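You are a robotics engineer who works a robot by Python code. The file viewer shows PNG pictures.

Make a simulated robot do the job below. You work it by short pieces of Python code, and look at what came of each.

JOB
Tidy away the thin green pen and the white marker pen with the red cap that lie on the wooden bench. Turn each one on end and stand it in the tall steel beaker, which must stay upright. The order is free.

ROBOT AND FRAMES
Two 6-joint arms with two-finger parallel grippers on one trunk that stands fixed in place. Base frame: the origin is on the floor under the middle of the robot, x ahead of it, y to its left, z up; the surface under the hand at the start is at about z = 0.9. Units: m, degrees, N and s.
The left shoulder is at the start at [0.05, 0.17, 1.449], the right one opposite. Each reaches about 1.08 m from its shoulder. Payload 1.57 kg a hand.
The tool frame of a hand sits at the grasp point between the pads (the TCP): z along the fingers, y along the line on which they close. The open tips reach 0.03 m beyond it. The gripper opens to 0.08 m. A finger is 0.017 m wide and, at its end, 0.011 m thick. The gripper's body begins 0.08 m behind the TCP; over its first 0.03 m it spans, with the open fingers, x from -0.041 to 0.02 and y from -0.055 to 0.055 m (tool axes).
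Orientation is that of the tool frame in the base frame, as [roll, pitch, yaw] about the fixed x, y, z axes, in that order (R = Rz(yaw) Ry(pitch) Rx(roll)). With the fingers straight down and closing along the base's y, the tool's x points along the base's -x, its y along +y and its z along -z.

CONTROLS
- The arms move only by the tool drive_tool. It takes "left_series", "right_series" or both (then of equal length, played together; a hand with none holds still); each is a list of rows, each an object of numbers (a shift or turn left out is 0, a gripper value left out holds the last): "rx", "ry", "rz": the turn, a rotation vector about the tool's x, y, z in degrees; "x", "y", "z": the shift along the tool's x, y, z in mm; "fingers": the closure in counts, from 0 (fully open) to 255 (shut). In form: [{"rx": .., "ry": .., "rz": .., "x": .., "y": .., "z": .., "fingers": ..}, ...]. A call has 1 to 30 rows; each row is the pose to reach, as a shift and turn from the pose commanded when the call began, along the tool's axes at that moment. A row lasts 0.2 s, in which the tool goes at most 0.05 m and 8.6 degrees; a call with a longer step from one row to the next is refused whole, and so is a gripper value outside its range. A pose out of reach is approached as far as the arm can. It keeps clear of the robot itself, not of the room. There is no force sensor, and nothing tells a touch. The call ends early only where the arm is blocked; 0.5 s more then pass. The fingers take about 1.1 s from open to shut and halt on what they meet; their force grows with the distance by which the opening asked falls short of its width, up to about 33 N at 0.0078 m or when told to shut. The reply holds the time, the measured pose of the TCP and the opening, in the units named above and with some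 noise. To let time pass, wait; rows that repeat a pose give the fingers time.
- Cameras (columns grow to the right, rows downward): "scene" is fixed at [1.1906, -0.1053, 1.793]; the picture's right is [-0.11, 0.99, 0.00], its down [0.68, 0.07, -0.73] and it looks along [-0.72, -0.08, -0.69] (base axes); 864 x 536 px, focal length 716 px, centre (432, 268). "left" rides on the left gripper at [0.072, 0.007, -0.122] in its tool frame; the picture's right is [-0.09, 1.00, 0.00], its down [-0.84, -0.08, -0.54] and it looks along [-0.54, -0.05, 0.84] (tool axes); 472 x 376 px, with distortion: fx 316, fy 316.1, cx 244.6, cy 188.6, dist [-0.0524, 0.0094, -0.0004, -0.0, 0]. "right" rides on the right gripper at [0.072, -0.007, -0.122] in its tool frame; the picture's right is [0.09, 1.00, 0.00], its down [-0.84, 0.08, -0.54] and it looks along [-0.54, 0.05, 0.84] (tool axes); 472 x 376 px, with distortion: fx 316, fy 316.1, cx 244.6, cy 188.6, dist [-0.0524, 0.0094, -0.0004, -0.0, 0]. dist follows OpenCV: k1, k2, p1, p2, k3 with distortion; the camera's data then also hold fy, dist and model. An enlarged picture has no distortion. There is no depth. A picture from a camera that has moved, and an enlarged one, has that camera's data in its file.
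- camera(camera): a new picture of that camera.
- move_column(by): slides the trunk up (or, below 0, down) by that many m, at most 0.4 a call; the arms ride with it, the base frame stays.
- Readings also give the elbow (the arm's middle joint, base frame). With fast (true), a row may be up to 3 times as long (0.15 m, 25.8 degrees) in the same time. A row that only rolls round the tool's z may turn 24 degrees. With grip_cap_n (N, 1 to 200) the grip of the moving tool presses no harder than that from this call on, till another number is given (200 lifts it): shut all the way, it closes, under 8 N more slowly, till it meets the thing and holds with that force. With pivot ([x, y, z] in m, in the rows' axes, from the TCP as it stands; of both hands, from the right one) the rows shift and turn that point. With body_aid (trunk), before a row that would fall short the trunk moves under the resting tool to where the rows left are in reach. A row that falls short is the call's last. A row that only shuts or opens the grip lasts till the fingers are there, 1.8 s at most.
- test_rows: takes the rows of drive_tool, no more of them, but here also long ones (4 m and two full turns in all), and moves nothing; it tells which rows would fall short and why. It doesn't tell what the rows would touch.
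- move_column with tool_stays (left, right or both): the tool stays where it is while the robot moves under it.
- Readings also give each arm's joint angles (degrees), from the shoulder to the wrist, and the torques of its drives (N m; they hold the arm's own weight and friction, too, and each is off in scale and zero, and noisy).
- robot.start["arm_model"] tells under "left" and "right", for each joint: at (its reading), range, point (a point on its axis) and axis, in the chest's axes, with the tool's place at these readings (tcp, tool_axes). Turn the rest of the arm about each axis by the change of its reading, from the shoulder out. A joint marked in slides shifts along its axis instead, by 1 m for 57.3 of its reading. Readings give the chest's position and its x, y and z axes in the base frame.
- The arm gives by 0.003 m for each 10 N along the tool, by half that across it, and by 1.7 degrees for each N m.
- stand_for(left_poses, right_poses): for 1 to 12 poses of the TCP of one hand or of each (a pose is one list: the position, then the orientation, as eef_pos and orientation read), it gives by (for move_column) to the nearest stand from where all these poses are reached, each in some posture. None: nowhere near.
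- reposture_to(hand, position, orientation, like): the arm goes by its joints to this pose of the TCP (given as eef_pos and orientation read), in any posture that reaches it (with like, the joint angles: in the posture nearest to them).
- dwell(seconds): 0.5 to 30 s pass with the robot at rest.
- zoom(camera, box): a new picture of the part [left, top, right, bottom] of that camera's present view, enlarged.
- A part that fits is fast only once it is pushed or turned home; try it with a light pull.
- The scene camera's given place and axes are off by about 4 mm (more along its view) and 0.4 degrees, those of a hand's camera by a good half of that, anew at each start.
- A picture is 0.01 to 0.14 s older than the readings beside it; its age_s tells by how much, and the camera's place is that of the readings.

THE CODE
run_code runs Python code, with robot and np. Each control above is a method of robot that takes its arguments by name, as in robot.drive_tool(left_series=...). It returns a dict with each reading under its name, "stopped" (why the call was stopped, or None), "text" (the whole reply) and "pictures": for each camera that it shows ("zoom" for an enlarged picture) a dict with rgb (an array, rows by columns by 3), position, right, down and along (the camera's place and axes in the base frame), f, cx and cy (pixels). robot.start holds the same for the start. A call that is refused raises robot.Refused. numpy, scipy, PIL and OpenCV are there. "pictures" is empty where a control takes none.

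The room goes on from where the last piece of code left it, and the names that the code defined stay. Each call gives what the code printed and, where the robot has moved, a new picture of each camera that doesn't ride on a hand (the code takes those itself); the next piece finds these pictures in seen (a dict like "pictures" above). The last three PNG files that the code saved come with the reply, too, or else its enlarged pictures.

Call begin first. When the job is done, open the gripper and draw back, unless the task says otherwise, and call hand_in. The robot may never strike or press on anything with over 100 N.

Request:
begin()

```text
The code runs in /workdir/runs/start0.
t: 0.0
left_eef_pos: [0.7934, 0.1693, 1.2274]
left_orientation: [-180.0, -0.1, -179.9]
left_finger_gap: 0.0801
left_joint angles: [0.0, 0.0, 8.9, 10.7, 0.0, -90.0, 0.0]
left_joint torques: [-0.04, 0.02, -0.1, 0.33, 0.0, -0.05, -0.01]
left_elbow: [0.6915, 0.1675, 1.4479]
right_eef_pos: [0.4839, -0.5445, 1.2266]
right_orientation: [-180.0, 0.0, 180.0]
right_finger_gap: 0.0801
right_joint angles: [40.8, 0.0, 4.9, 4.9, 0.0, -90.0, -40.8]
right_joint torques: [-0.01, 0.0, 0.18, -0.15, 0.0, -0.04, 0.0]
right_elbow: [0.4076, -0.4787, 1.4488]
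trunk travel left (down, up): [-0.954, 0.016]
chest position: [0.0011, 0.0002, 1.4477]
chest axes: [[1.0, 0.0, -0.0005], [0.0, 1.0, 0.0005], [0.0005, -0.0005, 1.0]]
at 0 s; pictures: scene
```

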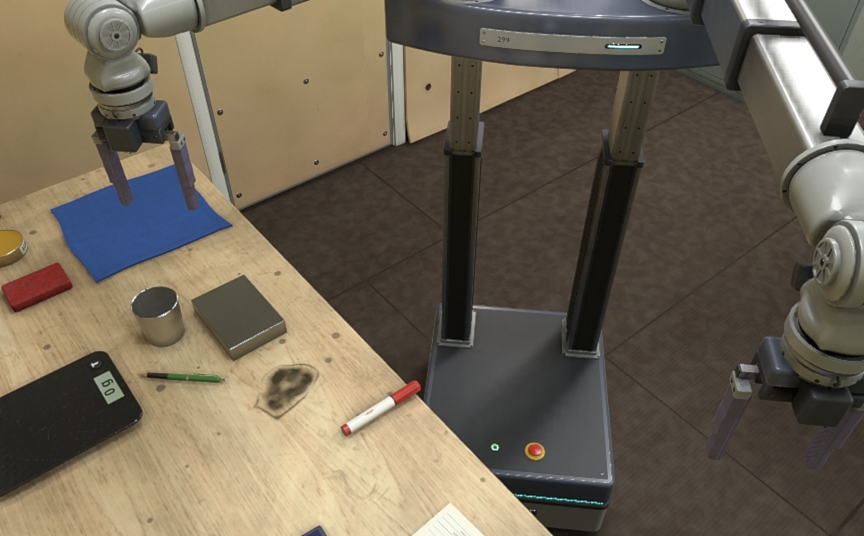

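```python
import json
print(robot.start.keys())
print(json.dumps(robot.start["arm_model"], indent=0, default=str)[:5000])
p=robot.start["pictures"]["scene"]
print({k:v for k,v in p.items() if k!='rgb'})
from PIL import Image
z=robot.zoom(camera="scene", box=[110,260,310,410]); Image.fromarray(z["pictures"]["zoom"]["rgb"]).save("z1.png")
print(z["text"]); print({k:v for k,v in z["pictures"]["zoom"].items() if k!='rgb'})
z=robot.zoom(camera="scene", box=[310,350,460,460]); Image.fromarray(z["pictures"]["zoom"]["rgb"]).save("z2.png")
r=robot.camera(camera="right"); l=robot.camera(camera="left")
Image.fromarray(np.hstack([l["pictures"]["left"]["rgb"],r["pictures"]["right"]["rgb"]])).save("h.png")
print({k:v for k,v in r["pictures"]["right"].items() if k!='rgb'})
```

```text
dict_keys(['stopped', 'text', 't', 'left_eef_pos', 'left_orientation', 'left_finger_gap', 'left_joint angles', 'left_joint torques', 'left_elbow', 'right_eef_pos', 'right_orientation', 'right_finger_gap', 'right_joint angles', 'right_joint torques', 'right_elbow', 'trunk travel left (down, up)', 'chest position', 'chest axes', 'pictures', 'arm_model'])
{
"left": {
"at": [
0.0,
0.0,
8.89,
10.74,
0.0,
-90.0,
0.0
],
"range": [
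[
-107.0,
107.0
],
[
0.0,
0.0
],
[
0.0,
14.0
],
[
0.0,
14.0
],
[
-164.0,
164.0
],
[
-115.0,
115.0
],
[
-172.0,
172.0
]
],
"point": [
[
0.0493,
0.1707,
-0.1094
],
[
0.0492,
0.1708,
0.0006
],
[
0.4844,
0.1708,
0.0009
],
[
0.6918,
0.1708,
0.001
],
[
0.6918,
0.1708,
0.001
],
[
0.7918,
0.1708,
0.001
],
[
0.7918,
0.1707,
-0.064
]
],
"axis": [
[
-0.0005,
0.0005,
1.0
],
[
0.0,
0.0,
0.0
],
[
1.0,
0.0,
0.0005
],
[
1.0,
0.0,
0.0005
],
[
-1.0,
0.0,
-0.0005
],
[
0.0,
-1.0,
0.0005
],
[
-0.0005,
0.0005,
1.0
]
],
"slides": [
false,
false,
true,
true,
false,
false,
false
],
"tcp": [
0.7919,
0.1707,
-0.219
],
"tool_axes": [
[
-1.0,
0.0,
-0.0005
],
[
0.0,
1.0,
-0.0005
],
[
0.0005,
-0.0005,
-1.0
]
]
},
"right": {
"at": [
40.83,
0.0,
4.94,
4.94,
0.0,
-90.0,
-40.83
],
"range": [
[
-107.0,
107.0
],
[
0.0,
0.0
],
[
0.0,
14.0
],
[
0.0,
14.0
],
[
-164.0,
164.0
],
[
-115.0,
115.0
],
[
-172.0,
172.0
]
],
"point": [
[
0.0493,
-0.1693,
-0.1092
],
[
0.0492,
-0.1692,
0.0008
],
[
0.3263,
-0.4086,
0.0011
],
[
0.4067,
-0.4781,
0.0012
],
[
0.4067,
-0.4781,
0.0012
],
[
0.4823,
-0.5434,
0.0012
],
[
0.4824,
-0.5435,
-0.0638
]
],
"axis": [
[
0.0005,
-0.0005,
-1.0
],
[
0.0,
0.0,
0.0
],
[
0.7567,
-0.6538,
0.0008
],
[
0.7567,
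-0.6538,
0.0008
],
[
0.7567,
-0.6538,
0.0008
],
[
-0.6538,
-0.7567,
0.0001
],
[
0.0005,
-0.0006,
-1.0
]
],
"slides": [
false,
false,
true,
true,
false,
false,
false
],
"tcp": [
0.4824,
-0.5436,
-0.2188
],
"tool_axes": [
[
-1.0,
0.0,
-0.0005
],
[
0.0,
1.0,
-0.0006
],
[
0.0005,
-0.0006,
-1.0
]
]
}
}
{'position': array([ 1.1906, -0.1053,  1.793 ]), 'right': array([-0.1075,  0.9942,  0.    ]), 'down': array([ 0.6822,  0.0738, -0.7274]), 'along': array([-0.7232, -0.0782, -0.6862]), 'f': 715.6, 'cx': 432.0, 'cy': 268.0, 'age_s': 0.082}
3.57 times; it has an f, cx and cy of its own
{'position': array([ 1.1906, -0.1053,  1.793 ]), 'right': array([-0.1075,  0.9942,  0.    ]), 'down': array([ 0.6822,  0.0738, -0.7274]), 'along': array([-0.7232, -0.0782, -0.6862]), 'f': 2556.9, 'cx': 1225.3, 'cy': 28.6, 'age_s': 0.082}
{'position': array([ 0.4123, -0.5515,  1.3488]), 'right': array([-0.092 ,  0.9958,  0.0013]), 'down': array([0.8363, 0.0765, 0.5429]), 'along': array([ 0.5405,  0.051 , -0.8398]), 'f': 316.0, 'cx': 244.6, 'cy': 188.6, 'fy': 316.1, 'dist': array([-0.0524,  0.0094, -0.0004, -0.    ,  0.    ]), 'model': 'radial', 'age_s': 0.046}
at 0 s; pictures: z1.png, z2.png, h.png
```

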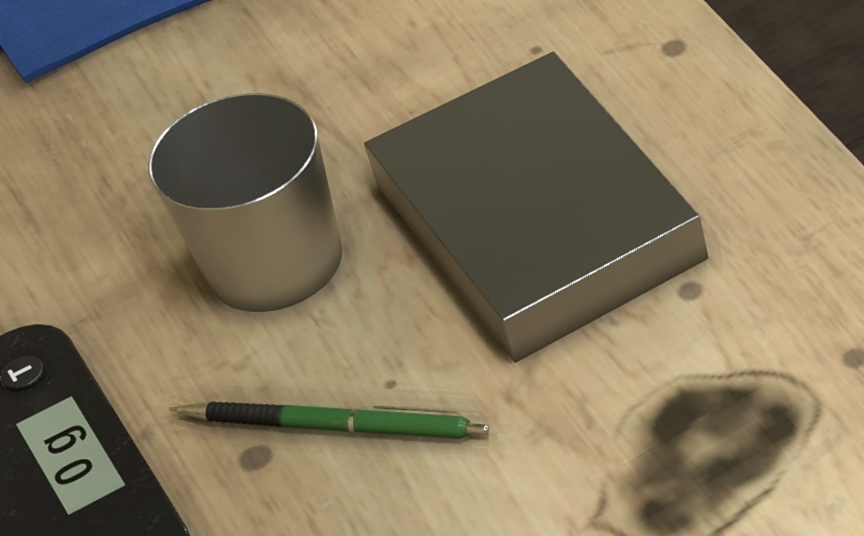

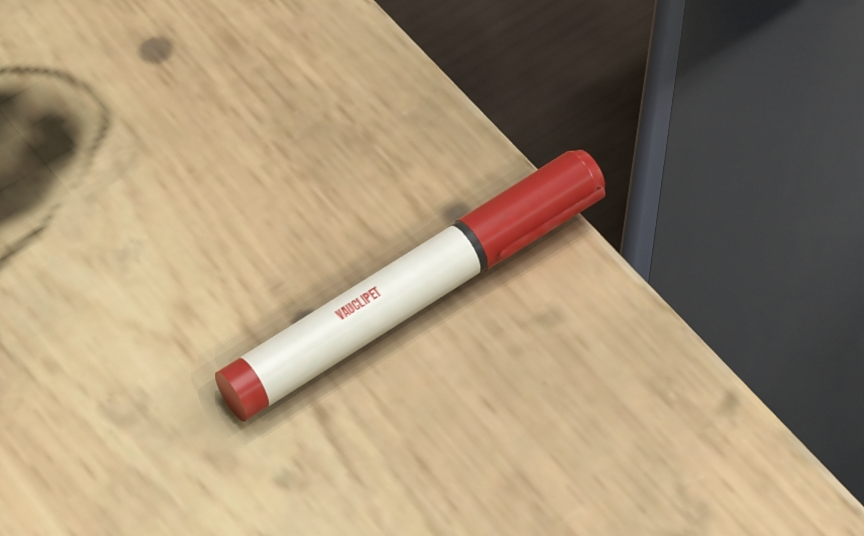

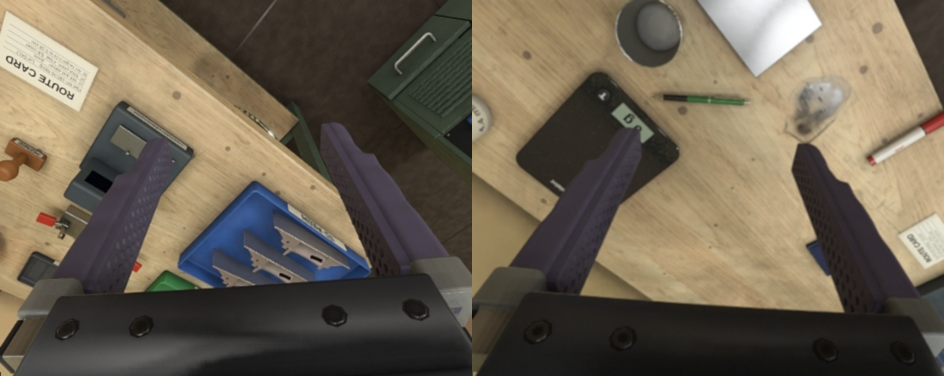

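```python
import cv2
from scipy.spatial.transform import Rotation as Rot
np.set_printoptions(precision=4, suppress=True)
def ray(p,u,v):
    if 'dist' in p and p.get('dist') is not None:
        K=np.array([[p['f'],0,p['cx']],[0,p.get('fy',p['f']),p['cy']],[0,0,1]])
        x,y=cv2.undistortPoints(np.array([[[u,v]]],float),K,np.array(p['dist'],float))[0,0]
    else:
        x=(u-p['cx'])/p['f']; y=(v-p['cy'])/p['f']
    d=np.array(p['along'])+x*np.array(p['right'])+y*np.array(p['down'])
    return np.array(p['position'],float), d/np.linalg.norm(d)
def onz(p,u,v,z):
    o,d=ray(p,u,v); return o+d*(z-o[2])/d[2]
def tri(*rs):
    A=np.zeros((3,3));b=np.zeros(3)
    for o,d in rs:
        M=np.eye(3)-np.outer(d,d);A+=M;b+=M@o
    X=np.linalg.solve(A,b)
    return X,[float(np.linalg.norm(np.cross(X-o,d))) for o,d in rs]
def proj(p,X):
    X=np.atleast_2d(X)-np.array(p['position'])
    c=np.stack([X@p['right'],X@p['down'],X@p['along']],1)
    if 'dist' in p and p.get('dist') is not None:
        K=np.array([[p['f'],0,p['cx']],[0,p.get('fy',p['f']),p['cy']],[0,0,1]])
        return cv2.projectPoints(c,np.zeros(3),np.zeros(3),K,np.array(p['dist'],float))[0][:,0]
    return np.stack([p['cx']+p['f']*c[:,0]/c[:,2],p['cy']+p['f']*c[:,1]/c[:,2]],1)
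def zoom(cam,box,name=None):
    z=robot.zoom(camera=cam,box=box)["pictures"]["zoom"]
    if name: Image.fromarray(z["rgb"]).save(name)
    return z
def cam(c,name=None,s=2):
    z=robot.camera(camera=c)["pictures"][c]
    if name: Image.fromarray(z["rgb"]).resize((z["rgb"].shape[1]*s,z["rgb"].shape[0]*s),Image.BICUBIC).save(name)
    return z
S1=zoom("scene",[110,260,310,410]); S2=zoom("scene",[310,350,460,460])
R1=zoom("right",[130,0,300,130],"r1.png"); R2=zoom("right",[360,80,472,190],"r2.png")
print(R1['rgb'].shape,R2['rgb'].shape)
print({k:v for k,v in R1.items() if k!='rgb'})
```

```text
(376, 472, 3) (376, 472, 3)
{'position': array([ 0.4123, -0.5515,  1.3488]), 'right': array([-0.092 ,  0.9958,  0.0013]), 'down': array([0.8363, 0.0765, 0.5429]), 'along': array([ 0.5405,  0.051 , -0.8398]), 'f': 857.8, 'cx': 318.7, 'cy': 529.8, 'age_s': 0.046}
at 0 s; pictures: r1.png, r2.png
```

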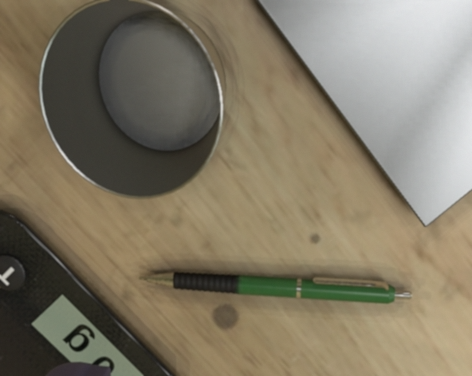

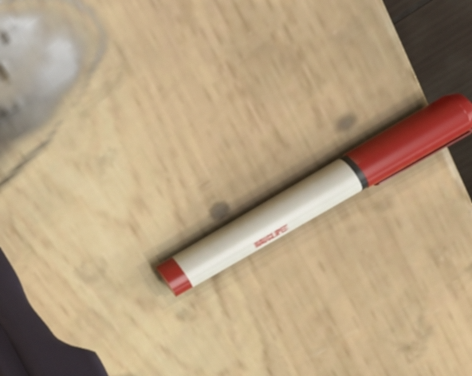

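```python
for n,(a,b,c,d),S,R in [("tip",(170,409,141,278),S1,R1),("button",(489,431,411,296),S1,R1),("ring",(352,420,299,288),S1,R1),("knot",(256,458,225,317),S1,R1),("knot2",(390,384,314,239),S1,R1),("blockcorner",(504,320,426,224),S1,R1),
   ("m_end",(231,396,167,280),S2,R2),("m_band",(470,246,355,172),S2,R2),("knot3",(455,213,346,122),S2,R2),("rimc",(234,151,131,97),S1,R1)]:
    print(n,*tri(ray(S,a,b),ray(R,c,d)))
```

```text
tip [ 0.5505 -0.6316  0.9128] [0.002688756294495951, 0.002688756294495778]
button [ 0.5467 -0.4921  0.9125] [0.0014399910491724865, 0.0014399910491725786]
ring [ 0.548  -0.5509  0.9137] [0.002599292215334183, 0.0025992922153338835]
knot [ 0.5684 -0.588   0.908 ] [0.001958980007235906, 0.00195898000723566]
knot2 [ 0.5238 -0.5446  0.909 ] [0.0017693515908185783, 0.0017693515908183879]
blockcorner [ 0.5051 -0.4938  0.937 ] [0.0015973853185690587, 0.0015973853185689217]
m_end [ 0.6192 -0.2935  0.9162] [0.0015067577586373772, 0.001506757758637356]
m_band [ 0.5593 -0.2313  0.9176] [0.0012576084820038092, 0.0012576084820036945]
knot3 [ 0.5407 -0.239   0.9086] [0.0014237275293752776, 0.0014237275293753206]
rimc [ 0.4591 -0.6215  0.9806] [0.002193441046393943, 0.0021934410463938523]
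at 0 s; pictures: none, as the robot has not moved
```

```python
state=dict(robot.start)
def upd(r):
    global state
    for k,v in r.items():
        if k not in('pictures',): state[k]=v
    return r
def pose(h):
    return np.array(state[h+'_eef_pos'],float), Rot.from_euler('xyz',state[h+'_orientation'],degrees=True)
def row(p0,R0,p,R,f=None):
    s=R0.inv().apply(np.array(p)-p0)*1000; rv=(R0.inv()*R).as_rotvec(degrees=True)
    d=dict(x=float(s[0]),y=float(s[1]),z=float(s[2]),rx=float(rv[0]),ry=float(rv[1]),rz=float(rv[2]))
    if f is not None: d['fingers']=f
    return d
def show(h='right'):
    print('t',state['t'],h,state[h+'_eef_pos'],state[h+'_orientation'],'gap',state[h+'_finger_gap'],'q',state[h+'_joint angles'],'chest z',state['chest position'][2],'stopped',state.get('stopped'))
p0,R0=pose('left')
print(robot.test_rows(left_series=[row(p0,R0,[0.50,0.25,1.2274],R0)])['text'])
p0,R0=pose('right')
for dz in (0.02,0.05,0.1,0.2):
    print(dz,robot.test_rows(right_series=[row(p0,R0,p0-[0,0,dz],R0)])['text'])
L=cam('left','l.png')
```

```text
every row is in reach
0.02 right hand would fall short: row 1 (row 1: the arm can't take that pose from this posture; short by 0.02 m and 0.0 degrees; no clear posture reaches the last pose from here; with body_aid the robot looks for a place from which the rows are in reach)
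0.05 right hand would fall short: row 1 (row 1: the arm can't take that pose from this posture; short by 0.05 m and 0.0 degrees; the last pose is in reach with the trunk moved by -0.05 m; with body_aid the robot looks for a place from which the rows are in reach)
0.1 right hand would fall short: row 1 (row 1: the arm can't take that pose from this posture; short by 0.1 m and 0.0 degrees; the last pose is in reach with the trunk moved by -0.1 m; with body_aid the robot looks for a place from which the rows are in reach)
0.2 right hand would fall short: row 1 (row 1: the arm can't take that pose from this posture; short by 0.2 m and 0.0 degrees; the last pose is in reach with the trunk moved by -0.2 m; with body_aid the robot looks for a place from which the rows are in reach)
at 0 s; pictures: scene, l.png
```

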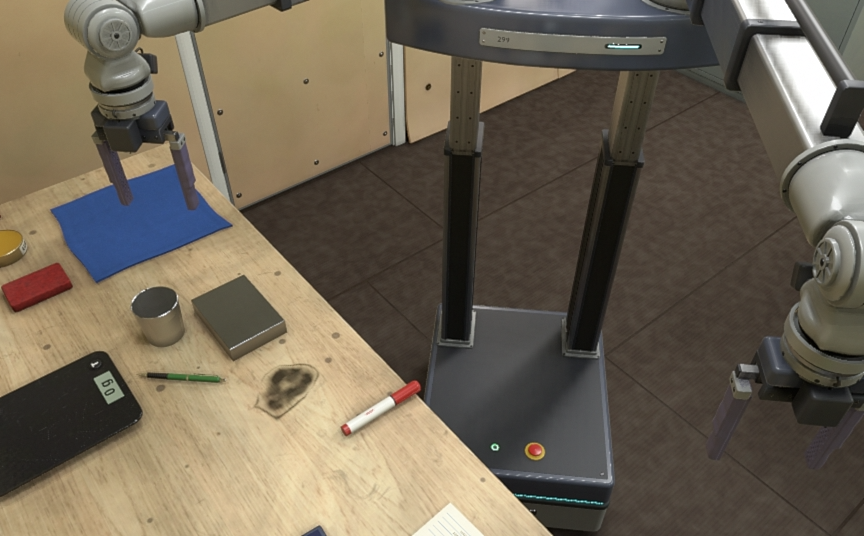

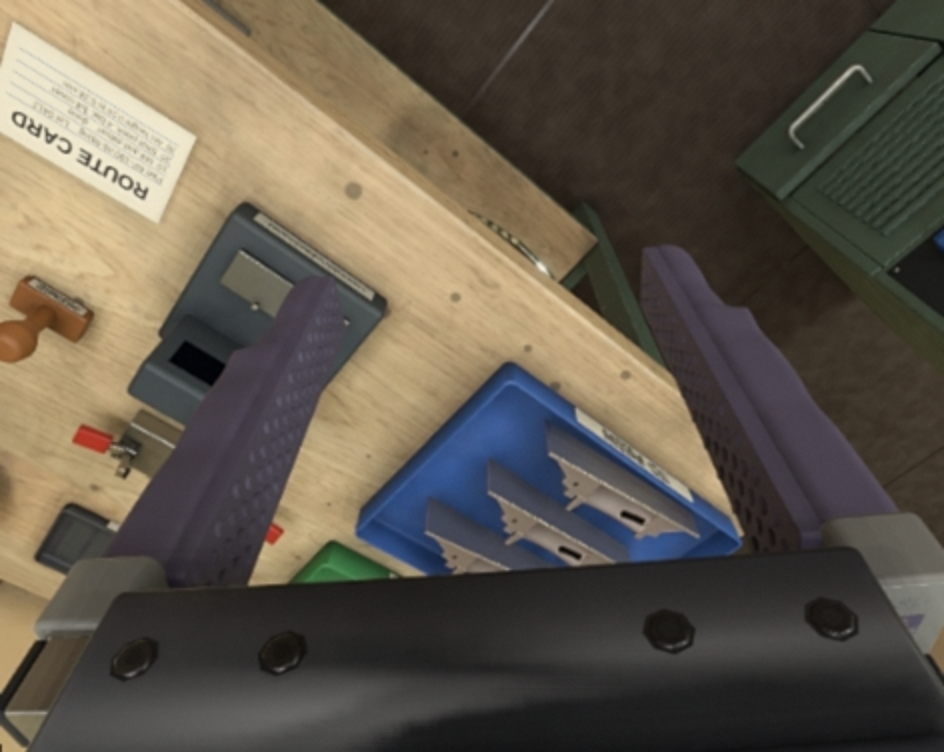

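```python
from scipy.spatial.transform import Slerp
LT=0.22
def plan(h,xy=None,R=None,step=0.025,rstep=6.0,f=None):
    p0,R0=pose(h)
    if xy is None: xy=p0[:2]
    if R is None: R=R0
    xy=np.array(xy[:2],float)
    ang=np.degrees((R0.inv()*R).magnitude())
    n=int(max(2,np.ceil(np.linalg.norm(xy-p0[:2])/step),np.ceil(ang/rstep)))
    n=min(n+1,30)
    sl=Slerp([0,1],Rot.concatenate([R0,R]))
    rows=[]
    zz0=R0.apply([0,0,1])[2]
    for i in range(1,n+1):
        s=i/n
        s=0.7*s+0.3*(3*s*s-2*s**3)
        Ri=sl(s); q=p0[:2]+(xy-p0[:2])*s
        z=p0[2]+LT*(Ri.apply([0,0,1])[2]-zz0)
        rows.append(row(p0,R0,[q[0],q[1],z],Ri,f))
    return rows
def go(h,xy=None,R=None,test=True,**k):
    rows=plan(h,xy,R,**k)
    if test:
        t=robot.test_rows(**{h+'_series':rows})['text']
        if 'every row is in reach' not in t:
            print('NOT RUN:',t); return None
    r=upd(robot.drive_tool(**{h+'_series':rows})); show(h); return r
def col(by,h='right'):
    r=upd(robot.move_column(by=float(by))); show(h); return r
def grip(f,h='right',n=1,**k):
    r=upd(robot.drive_tool(**{h+'_series':[dict(fingers=f)]*n},**k)); show(h); return r
go('left',[0.47,0.30])
L=cam('left','l.png')
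```

```text
t 3.5 left [0.4696, 0.3002, 1.2275] [-180.0, -0.1, -179.9] gap 0.0801 q [17.3, 0.0, 0.3, 2.0, 0.0, -90.0, -17.4] chest z 1.4477 stopped None
at 4 s; pictures: scene, l.png
```

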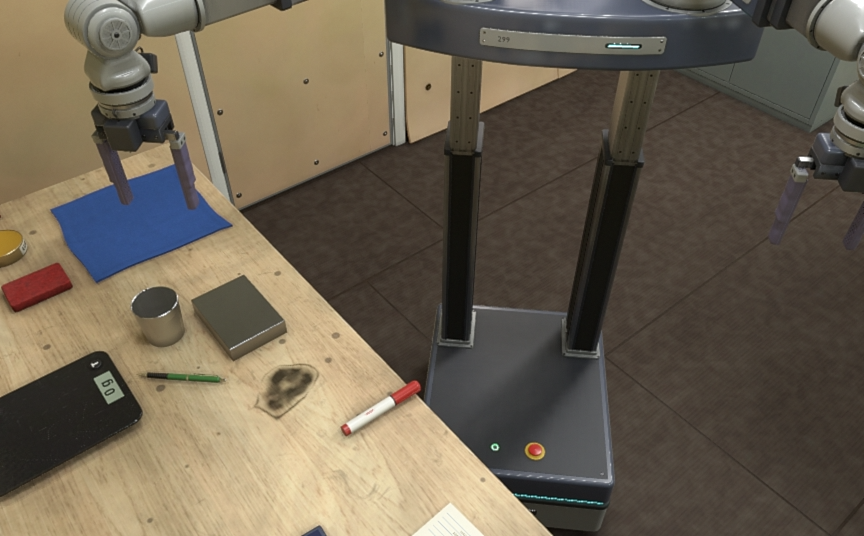

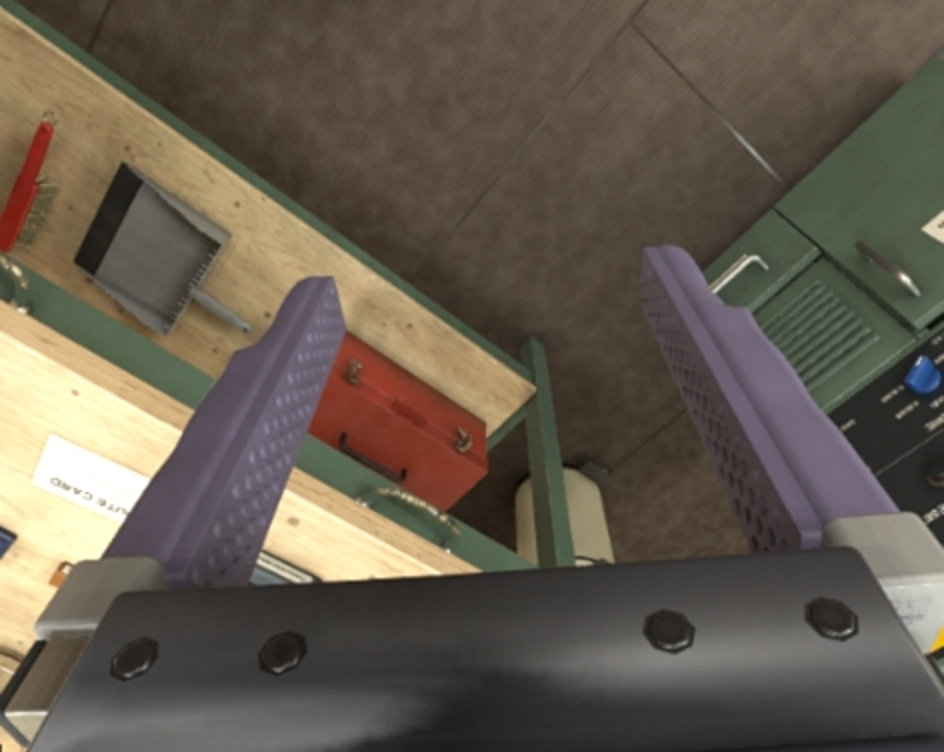

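```python
V=[cam('right')]
def down(yaw,tilt=0):
    # yaw: azimuth of -x_tool (the way the camera looks); tilt: fingers lean toward that azimuth
    return Rot.from_euler('z',yaw,degrees=True)*Rot.from_euler('y',-tilt,degrees=True)*Rot.from_euler('xyz',[180,0,180],degrees=True)
print(down(0,20).apply([0,0,1]), down(0,20).apply([1,0,0]))
col(-0.12)
go('right',[0.47,-0.58],down(0))
V.append(cam('right','v1.png'))
go('right',[0.52,-0.55],down(-88))
V.append(cam('right','v2.png'))
```

```text
[ 0.342   0.     -0.9397] [-0.9397  0.     -0.342 ]
t 5.5 right [0.4828, -0.5448, 1.1075] [-180.0, 0.0, 180.0] gap 0.0801 q [40.8, 0.0, 5.0, 5.0, 0.0, -90.0, -40.8] chest z 1.3291 stopped None
t 7.2 right [0.4703, -0.5787, 1.1072] [-180.0, 0.0, 180.0] gap 0.0801 q [44.2, 0.0, 5.4, 5.4, 0.0, -90.0, -44.2] chest z 1.3263 stopped None
t 11.0 right [0.5188, -0.5515, 1.1072] [179.8, 0.0, 91.8] gap 0.0801 q [39.1, 0.0, 5.8, 5.8, 0.2, -89.9, 49.1] chest z 1.3263 stopped None
at 11 s; pictures: scene, v1.png, v2.png
```

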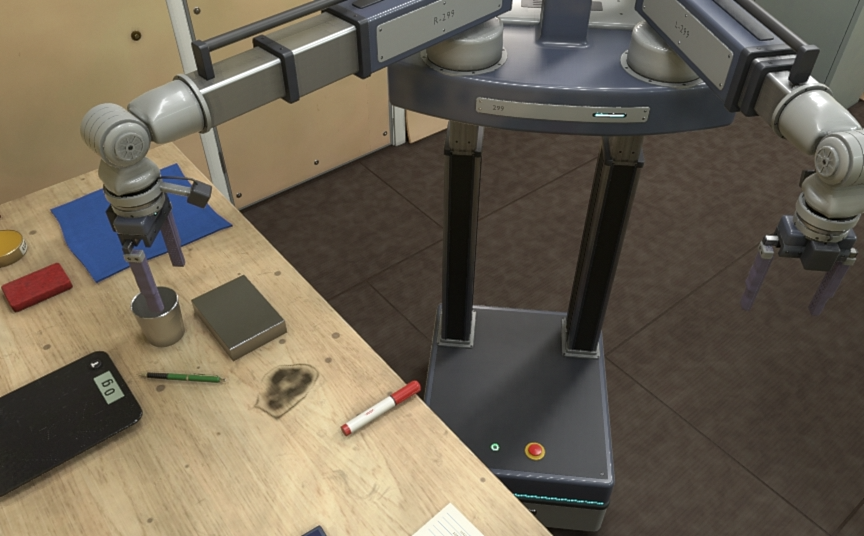

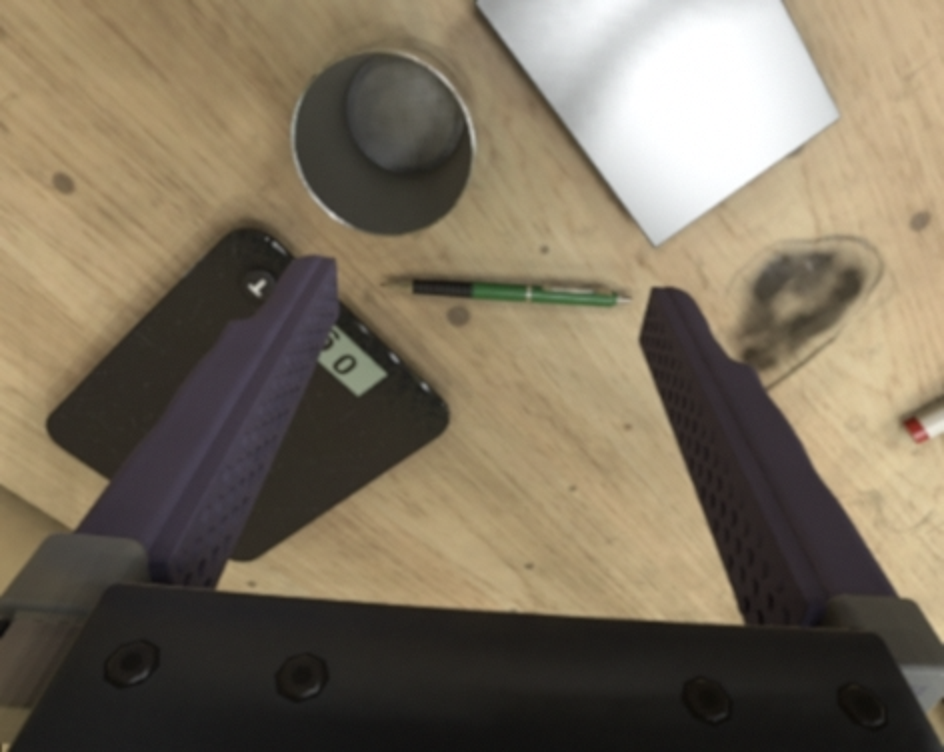

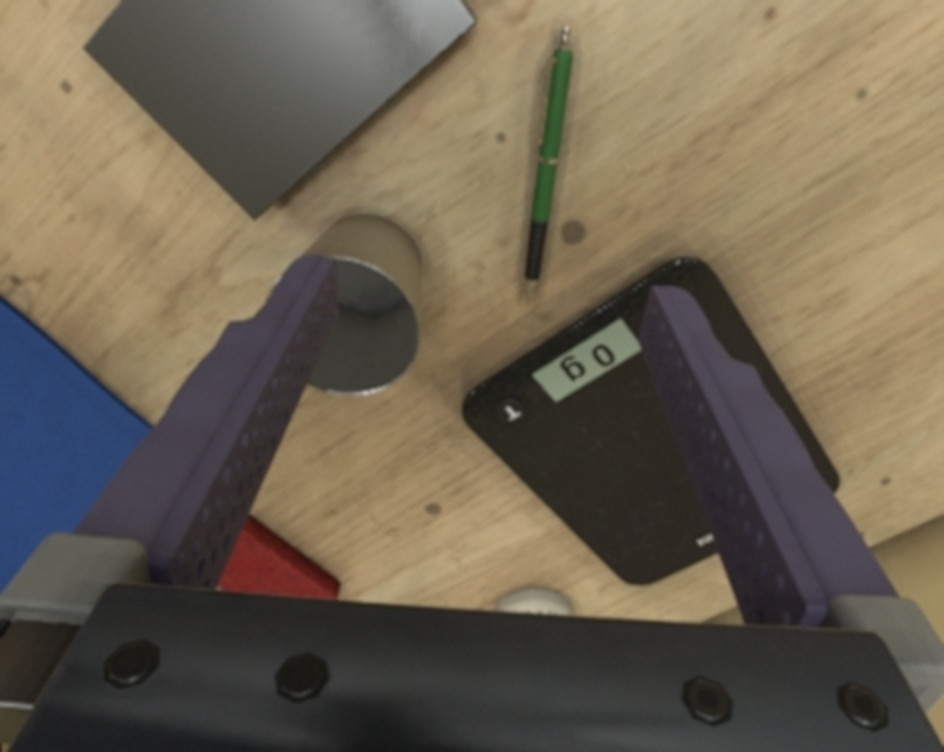

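```python
go('right',[0.56,-0.44],down(-88,20)); V.append(cam('right'))
go('right',[0.60,-0.30],down(-46,0)); V.append(cam('right'))
go('right',[0.58,-0.47],down(50,0)); V.append(cam('right'))
go('right',[0.50,-0.60],down(-140,0),rstep=8); V.append(cam('right'))
im=np.vstack([np.hstack([V[3]['rgb'],V[4]['rgb']]),np.hstack([V[5]['rgb'],V[6]['rgb']])])
Image.fromarray(im).resize((1416,1128),Image.BICUBIC).save('vv.png')
```

```text
t 12.8 right [0.5618, -0.4389, 1.1205] [-179.8, 20.1, 92.2] gap 0.0801 q [20.7, 0.0, 4.2, 4.2, -18.7, -82.5, 68.4] chest z 1.3263 stopped None
t 15.1 right [0.5979, -0.2996, 1.1085] [-180.0, 0.0, 134.2] gap 0.0801 q [13.3, 0.0, 4.7, 4.7, 0.1, -90.0, 32.5] chest z 1.3263 stopped None
t 19.0 right [0.5819, -0.4704, 1.1085] [179.7, 0.1, -130.0] gap 0.0801 q [29.5, 0.0, 6.1, 6.1, 0.1, -90.4, -79.6] chest z 1.3263 stopped None
NOT RUN: right hand would fall short: row 12, 13, 14, 15, 16, 17, 18, 19, 20, 21, 22, 23 (row 12: joint 6 at its end (1 is at the shoulder); short by 0.004 m and 3.0 degrees; another posture of the arm reaches the last pose; with body_aid the robot looks for a place from which the rows are in reach)
at 19 s; pictures: scene, vv.png
```

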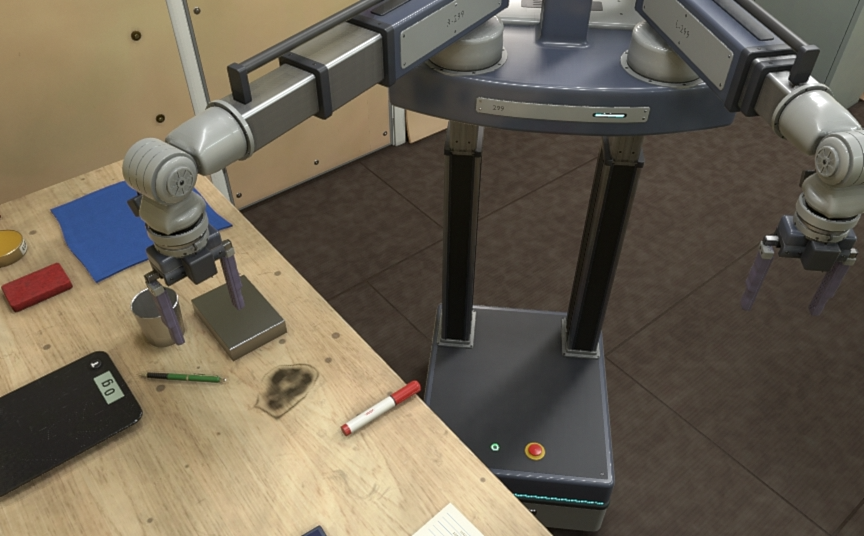

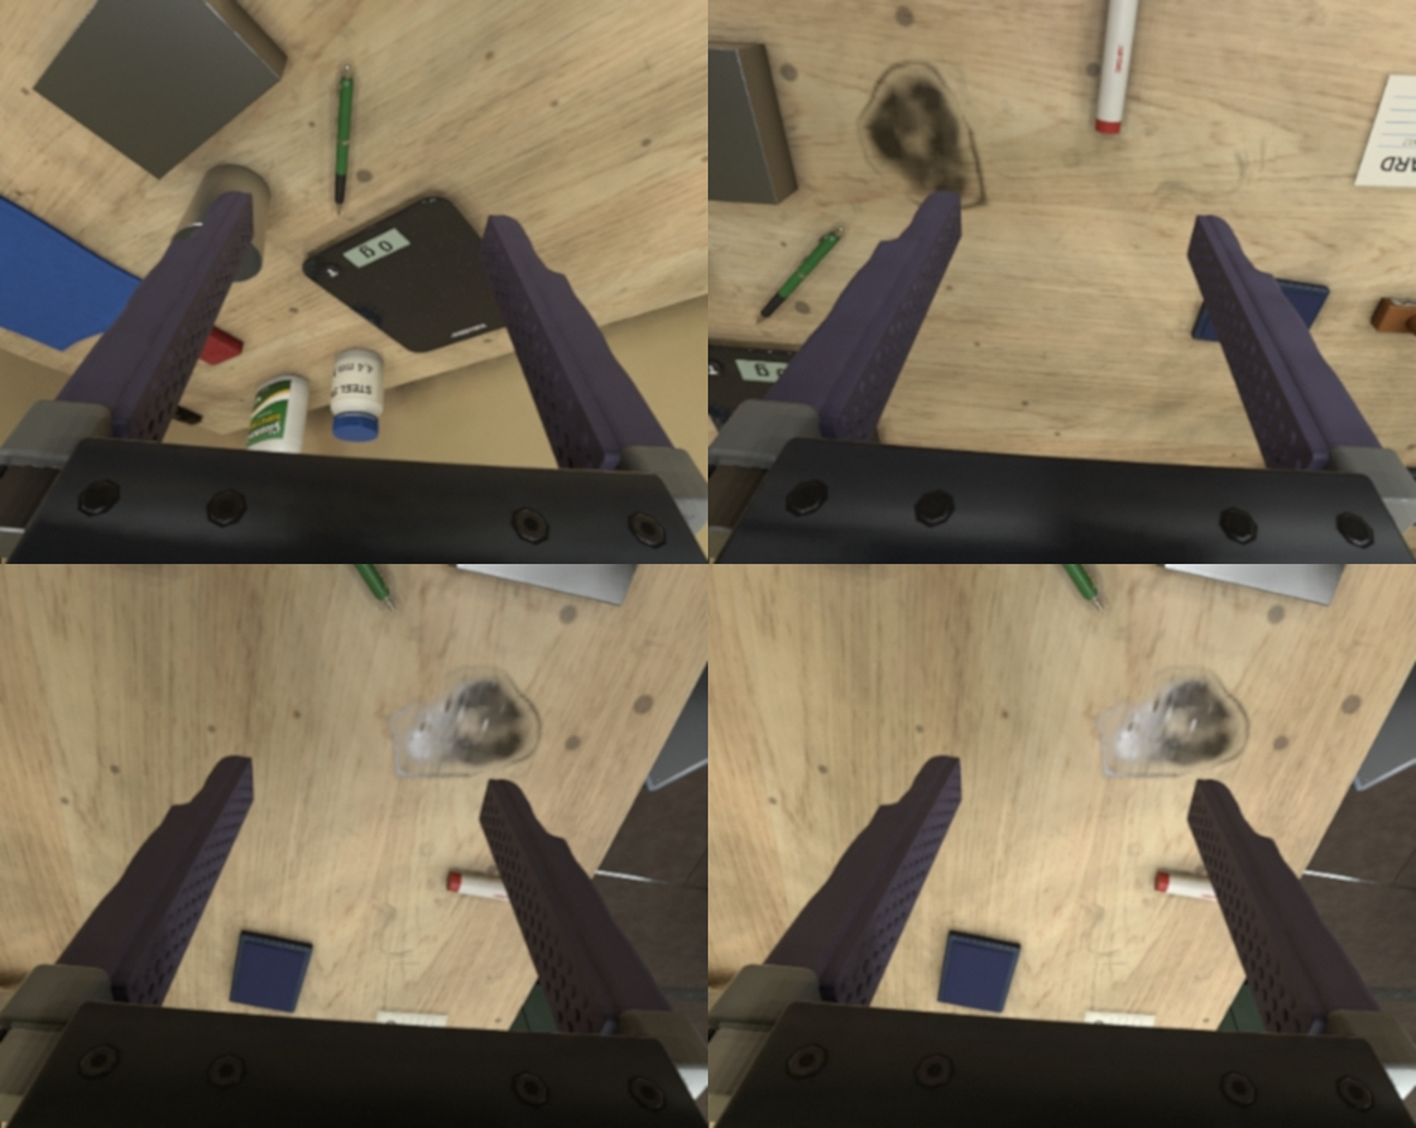

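```python
from scipy.optimize import least_squares
from scipy import ndimage as ndi
V=V[:6]
SC=cam('scene')
seeds=[onz(V[1],u/2,v/2,0.908) for u,v in [(458,316),(544,249),(64,183),(920,221),(627,427),(573,488),(529,566)]]
seeds+=[onz(V[5],u/1.5,(v-564)/1.5,0.908) for u,v in [(568,613),(643,704),(115,769)]]
print(np.array(seeds))
def blob(p,X,rad=7):
    u,v=proj(p,X)[0]; H,W=p['rgb'].shape[:2]
    if not(10<u<W-10 and 10<v<H-10): return None
    g=p['rgb'].astype(float).mean(2)
    d=ndi.gaussian_filter(g,6)-ndi.gaussian_filter(g,1.3)
    ui,vi=int(round(u)),int(round(v))
    w=d[vi-rad:vi+rad+1,ui-rad:ui+rad+1]
    j,i=np.unravel_index(w.argmax(),w.shape); ui+=i-rad; vi+=j-rad
    if not(9<ui<W-9 and 9<vi<H-9): return None
    patch=p['rgb'][vi-9:vi+10,ui-9:ui+10].astype(float)
    ring=np.concatenate([patch[0],patch[-1],patch[:,0],patch[:,-1]])
    if ring.mean(1).min()<0.72*np.median(ring.mean(1)) or np.median(ring[:,0])<120: return None
    pg=patch.mean(2); dd=np.median(ring.mean(1))-ndi.gaussian_filter(pg,0.7)
    if dd[9,9]<12: return None
    lab,_=ndi.label(dd>0.5*dd[8:11,8:11].max()); m=lab==lab[9,9]
    cy,cx=ndi.center_of_mass(dd*m)
    return ui-9+cx,vi-9+cy
views=V+[SC]
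obs=[]
tiles=np.zeros((len(views)*80,len(seeds)*80,3),np.uint8)
for a,p in enumerate(views):
    for b,X in enumerate(seeds):
        r=blob(p,X)
        if r is not None:
            obs.append((a,b,*r))
            t=cv2.getRectSubPix(p['rgb'],(20,20),(float(r[0]),float(r[1]))); tiles[a*80:a*80+80,b*80:b*80+80]=cv2.resize(t,(80,80),interpolation=cv2.INTER_CUBIC)
Image.fromarray(tiles).save('tiles.png'); print(len(obs))
def corr(p,c):
    q=dict(p); M=np.stack([p['right'],p['down'],p['along']],1)
    U,_,Vt=np.linalg.svd(M); M=U@Vt
    q['position']=np.array(p['position'])+M@c[:3]
    M2=M@Rot.from_rotvec(c[3:6]).as_matrix()
    q['right'],q['down'],q['along']=M2.T
    return q
def fit(obs,views,seeds,isscene):
    n=len(seeds)
    def res(x):
        ch,cs,zb=x[:6],x[6:12],x[12]; P=x[13:13+2*n].reshape(n,2); pv=x[13+2*n:].reshape(-1,6)
        cv=[corr(corr(p,cs if isscene[i] else ch),pv[i]) for i,p in enumerate(views)]
        r=[(proj(cv[a],[*P[b],zb])[0]-[u,v])/0.4 for a,b,u,v in obs]
        r=list(np.concatenate(r))
        r+=list(ch[:3]/0.0025)+list(ch[3:]/np.radians(0.25))+list(cs[:3]/0.005)+list(cs[3:]/np.radians(0.4))
        r+=list((pv[:,:3]/0.0003).ravel())+list((pv[:,3:]/np.radians(0.05)).ravel())
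        r+=list((P-np.array(seeds)[:,:2]).ravel()/0.1)
        return np.array(r)
    x0=np.r_[np.zeros(12),0.908,np.array(seeds)[:,:2].ravel(),np.zeros(6*len(views))]
    s=least_squares(res,x0,loss='soft_l1',x_scale=0.001)
    cov=np.linalg.inv(s.jac.T@s.jac)
    print('hand',s.x[:3]*1000,np.degrees(s.x[3:6]),'\nscene',s.x[6:9]*1000,np.degrees(s.x[9:12]),'\nz',s.x[12],'+-',np.sqrt(cov[12,12]),np.sqrt(np.diag(cov))[:3])
    e=s.fun[:2*len(obs)].reshape(-1,2)*0.4; print('rms',np.sqrt((e**2).mean()),[(obs[i][:2],e[i].round(1)) for i in range(len(obs)) if np.abs(e[i]).max()>1])
    return s.x
X=fit(obs,views,seeds,[0]*6+[1])
```

```text
[[ 0.5639 -0.5889  0.908 ]
 [ 0.5195 -0.5458  0.908 ]
 [ 0.5055 -0.7969  0.908 ]
 [ 0.4836 -0.3482  0.908 ]
 [ 0.6328 -0.4764  0.908 ]
 [ 0.6876 -0.5021  0.908 ]
 [ 0.7688 -0.5218  0.908 ]
 [ 0.4562 -0.4288  0.908 ]
 [ 0.4344 -0.3452  0.908 ]
 [ 0.7712 -0.5201  0.908 ]]
48
hand [-0.5294  0.5288 -2.148 ] [-0.0561 -0.2561 -0.1222] 
scene [-1.0931  0.2375 -6.9505] [-0.1507  0.2642 -0.0054] 
z 0.9023628632822284 +- 0.0016945888621267323 [0.0008 0.0011 0.0014]
rms 0.31390888140412465 [((1, 7), array([-0.9, -1.9])), ((5, 7), array([-0.2,  1.6]))]
at 19 s; pictures: tiles.png
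```

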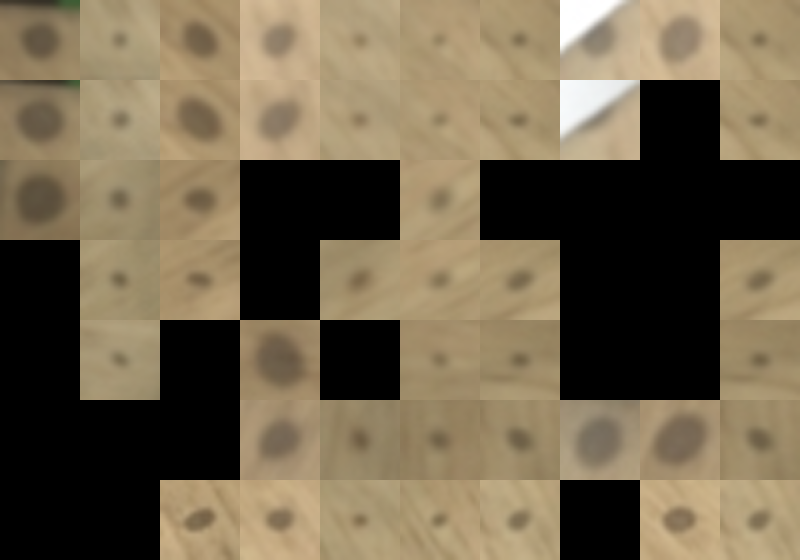

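```python
go('right',[0.52,-0.55],down(-88,0),rstep=7); 
go('right',[0.50,-0.57],down(-110,-35)); V.append(cam('right'))
go('right',[0.46,-0.62],down(-137,-65)); V.append(cam('right'))
col(-0.10); V.append(cam('right'))
im=np.hstack([V[6]['rgb'],V[7]['rgb'],V[8]['rgb']])
Image.fromarray(im).save('vv.png')
```

```text
t 23.9 right [0.5184, -0.5496, 1.1082] [179.8, 0.5, 91.9] gap 0.0801 q [39.0, 0.0, 5.8, 5.8, -0.1, -89.5, 49.2] chest z 1.3263 stopped None
t 26.1 right [0.5008, -0.5714, 1.1469] [-179.8, -35.4, 69.7] gap 0.0801 q [52.0, 0.0, 7.4, 7.4, 31.1, -107.8, 63.2] chest z 1.3263 stopped None
t 28.1 right [0.4597, -0.6194, 1.2336] [-179.4, -64.9, 42.6] gap 0.0801 q [65.7, 0.0, 6.9, 6.9, 63.8, -107.0, 82.0] chest z 1.3263 stopped None
t 29.9 right [0.4605, -0.62, 1.1344] [180.0, -64.9, 43.2] gap 0.0801 q [65.7, 0.0, 6.9, 6.9, 63.7, -106.9, 81.8] chest z 1.2281 stopped None
at 30 s; pictures: scene, vv.png
```

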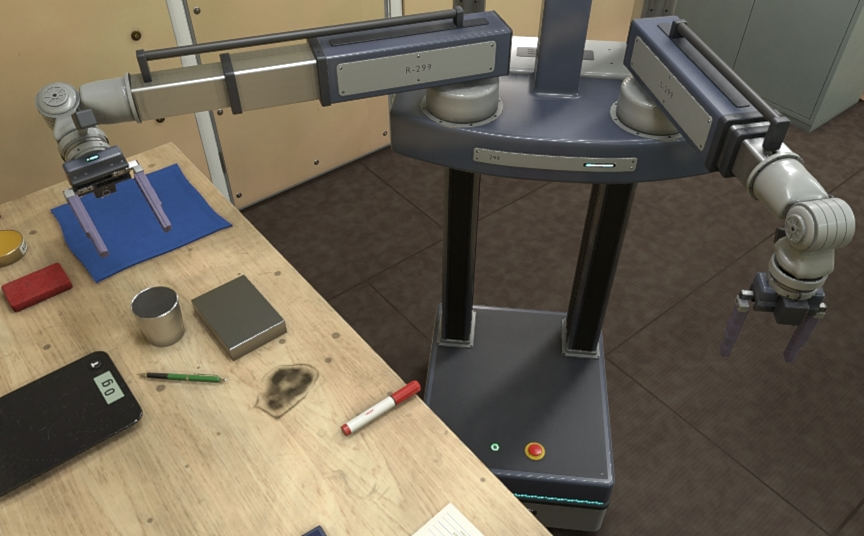

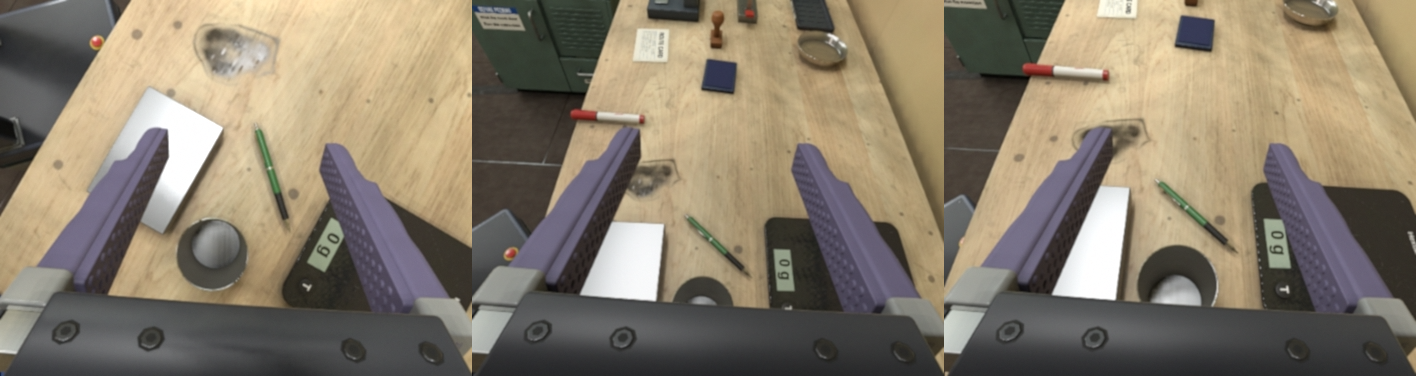

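```python
P=X[13:13+20].reshape(10,2)
seeds=[np.r_[q,X[12]] for q in P[:9]]
views=V+[SC]
obs=[]
tiles=np.zeros((len(views)*60,len(seeds)*60,3),np.uint8)
for a,p in enumerate(views):
    pc=corr(p,X[6:12] if p is SC else X[:6])
    for b,Q in enumerate(seeds):
        if b==7 and a<2: continue
        r=blob(pc,Q,3)
        if r is not None:
            obs.append((a,b,*r))
            t=cv2.getRectSubPix(p['rgb'],(20,20),(float(r[0]),float(r[1]))); tiles[a*60:a*60+60,b*60:b*60+60]=cv2.resize(t,(60,60),interpolation=cv2.INTER_CUBIC)
Image.fromarray(tiles).save('tiles.png'); print(len(obs))
X2=fit(obs,views,seeds,[0]*len(V)+[1])
Z8=zoom('right',[170,160,330,320],'z8.png')
```

```text
59
hand [-0.2094  0.1068 -1.6736] [-0.0276 -0.2559 -0.1572] 
scene [-0.7376  0.7365 -6.8472] [-0.1349  0.2543 -0.0576] 
z 0.9014080576728843 +- 0.0005463641034077572 [0.0007 0.0007 0.0007]
rms 0.1804365001051215 [((4, 7), array([ 1.2, -0.2]))]
at 30 s; pictures: tiles.png, z8.png
```

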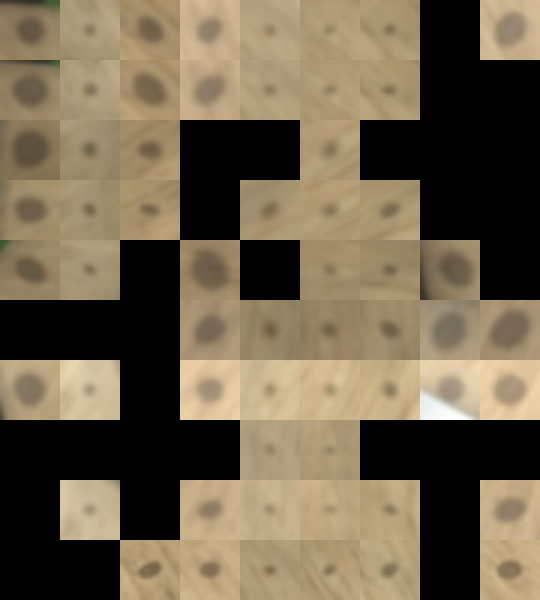

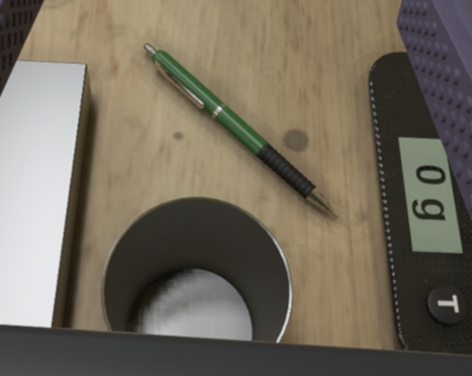

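```python
CH,CS,ZB=X2[:6],X2[6:12],X2[12]
hc=lambda p:corr(p,CH); sc=lambda p:corr(p,CS)
s1,s2,r1,r2,z8=sc(S1),sc(S2),hc(R1),hc(R2),hc(Z8)
tip,e=tri(ray(s1,170,409),ray(r1,141,278),ray(z8,338,217));print('tip',tip,e)
but,e=tri(ray(s1,489,431),ray(r1,411,296),ray(z8,145,44));print('but',but,e)
print('ring',tri(ray(s1,352,420),ray(r1,299,288),ray(z8,217,111)))
print('len',np.linalg.norm(tip-but))
print('m_end',tri(ray(s2,231,396),ray(r2,167,280)))
print('m_band',tri(ray(s2,470,246),ray(r2,355,172)))
print('m_cap',onz(s2,590,171,ZB+0.009))
def circ(c,r,n=200):
    t=np.linspace(0,2*np.pi,n); return np.stack([c[0]+r*np.cos(t),c[1]+r*np.sin(t),np.full(n,c[2])],1)
rimpts=[(s1,[(150,166),(317,133),(255,94),(215,208),(165,134),(200,106),(300,108),(303,170),(262,199),(172,200)]),
        (r1,[(41,85),(222,110),(138,196),(80,172),(200,168),(60,20),(190,33)]),
        (z8,[(103,285),(292,295),(195,198),(135,221),(260,224),(283,335)])]
def rr(x):
    return np.array([np.linalg.norm(onz(p,u,v,x[2])[:2]-x[:2])-x[3] for p,l in rimpts for u,v in l])
s=least_squares(rr,[0.46,-0.62,0.98,0.036]); print('rim',s.x,np.abs(s.fun).max()); BK=s.x
for u,v in [(260,310),(341,255),(310,295),(220,299)]:
    print('base r',np.linalg.norm(onz(s1,u,v,ZB)[:2]-BK[:2]))
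for u,v in [(99,75),(165,151),(125,135),(205,133)]:
    print('inner bottom r',np.linalg.norm(onz(r1,u,v,ZB+0.002)[:2]-BK[:2]))
def draw(p,curves,name=None,s=1):
    im=cv2.resize(np.ascontiguousarray(p['rgb']),None,fx=s,fy=s,interpolation=cv2.INTER_CUBIC)
    for c in curves:
        q=((proj(p,c)+0.5)*s-0.5)
        if len(q)==1: cv2.circle(im,tuple(int(round(a)) for a in q[0]),2,(0,255,255),-1)
        else: cv2.polylines(im,[np.round(q*16).astype(np.int32)],False,(255,0,255),1,cv2.LINE_AA,4)
    if name: Image.fromarray(im).save(name)
    return im
draw(s1,[circ(BK[:3],BK[3]),circ([*BK[:2],ZB],0.031),np.array([tip,but])],'a.png');
draw(r1,[circ(BK[:3],BK[3]),circ([*BK[:2],ZB+.002],0.03),np.array([tip,but])],'b.png',2);
```

```text
tip [ 0.551  -0.6343  0.905 ] [0.0003707772146221762, 0.001302548599091704, 0.0011111566836747569]
but [ 0.5474 -0.4922  0.905 ] [0.00016716206889154841, 0.0008884947455372468, 0.0007854774503785174]
ring (array([ 0.5482, -0.5516,  0.9061]), [0.0012709023123843078, 0.001089366845103722, 0.0017374819416062983])
len 0.1420821049907526
m_end (array([ 0.6214, -0.2912,  0.9102]), [0.00039075238155877217, 0.00039075238155883305])
m_band (array([ 0.5607, -0.2283,  0.9112]), [0.00030210846186410576, 0.0003021084618641186])
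m_cap [ 0.5278 -0.1951  0.9104]
rim [ 0.4595 -0.6232  0.975   0.0354] 0.0014828704369118859
base r 0.02989596645889621
base r 0.029971667715849686
base r 0.030091358015248603
base r 0.029981610907996458
inner bottom r 0.027954871836842886
inner bottom r 0.03024348353453043
inner bottom r 0.02992641128017976
inner bottom r 0.02953202672279197
at 30 s; pictures: a.png, b.png
```

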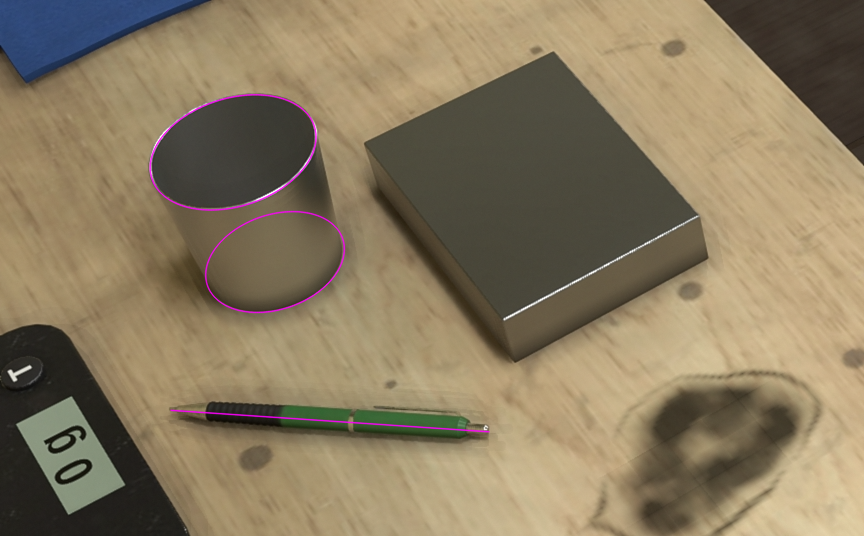

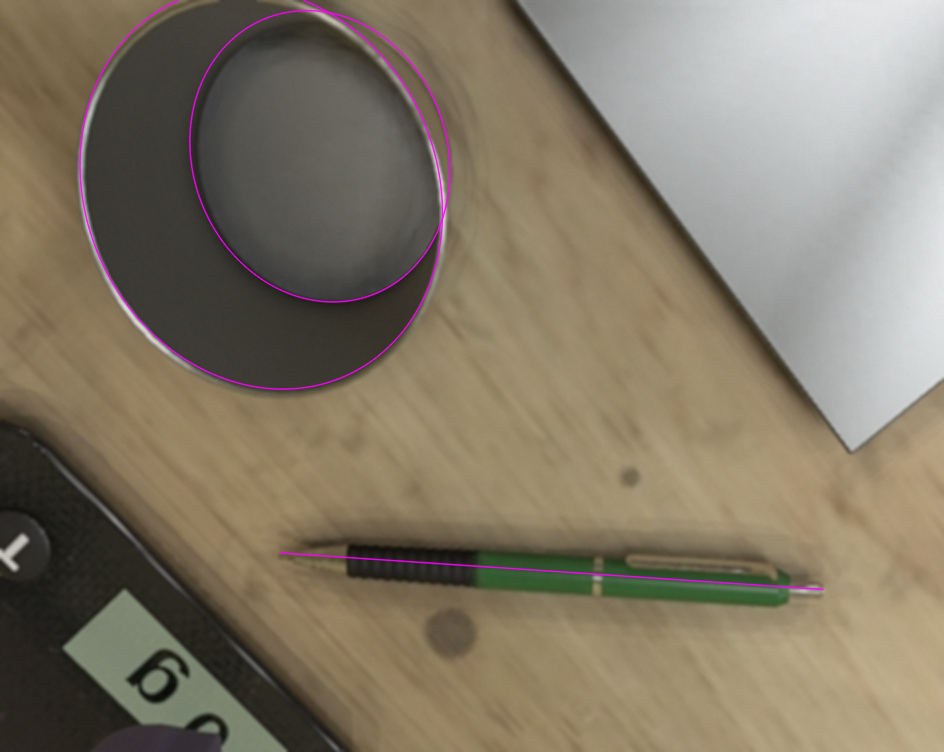

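```python
def tool(pts,h='right'):
    p,R=pose(h); return p+R.apply(np.array(pts,float))
def fingers(gap=None):
    g=(gap or state['right_finger_gap'])/2
    return [tool([[-.0085,s*g,-0.03],[-.0085,s*g,0.03],[.0085,s*g,0.03],[.0085,s*g,-0.03]]) for s in(1,-1)]
a=hc(zoom('right',[120,110,200,190])); b=hc(zoom('right',[300,120,380,200]))
Image.fromarray(np.hstack([draw(a,fingers()),draw(b,fingers())])).save('a.png')
c=sc(zoom('scene',[50,150,200,270])); draw(c,fingers(),'b.png');
```

```text
at 30 s; pictures: a.png, b.png
```

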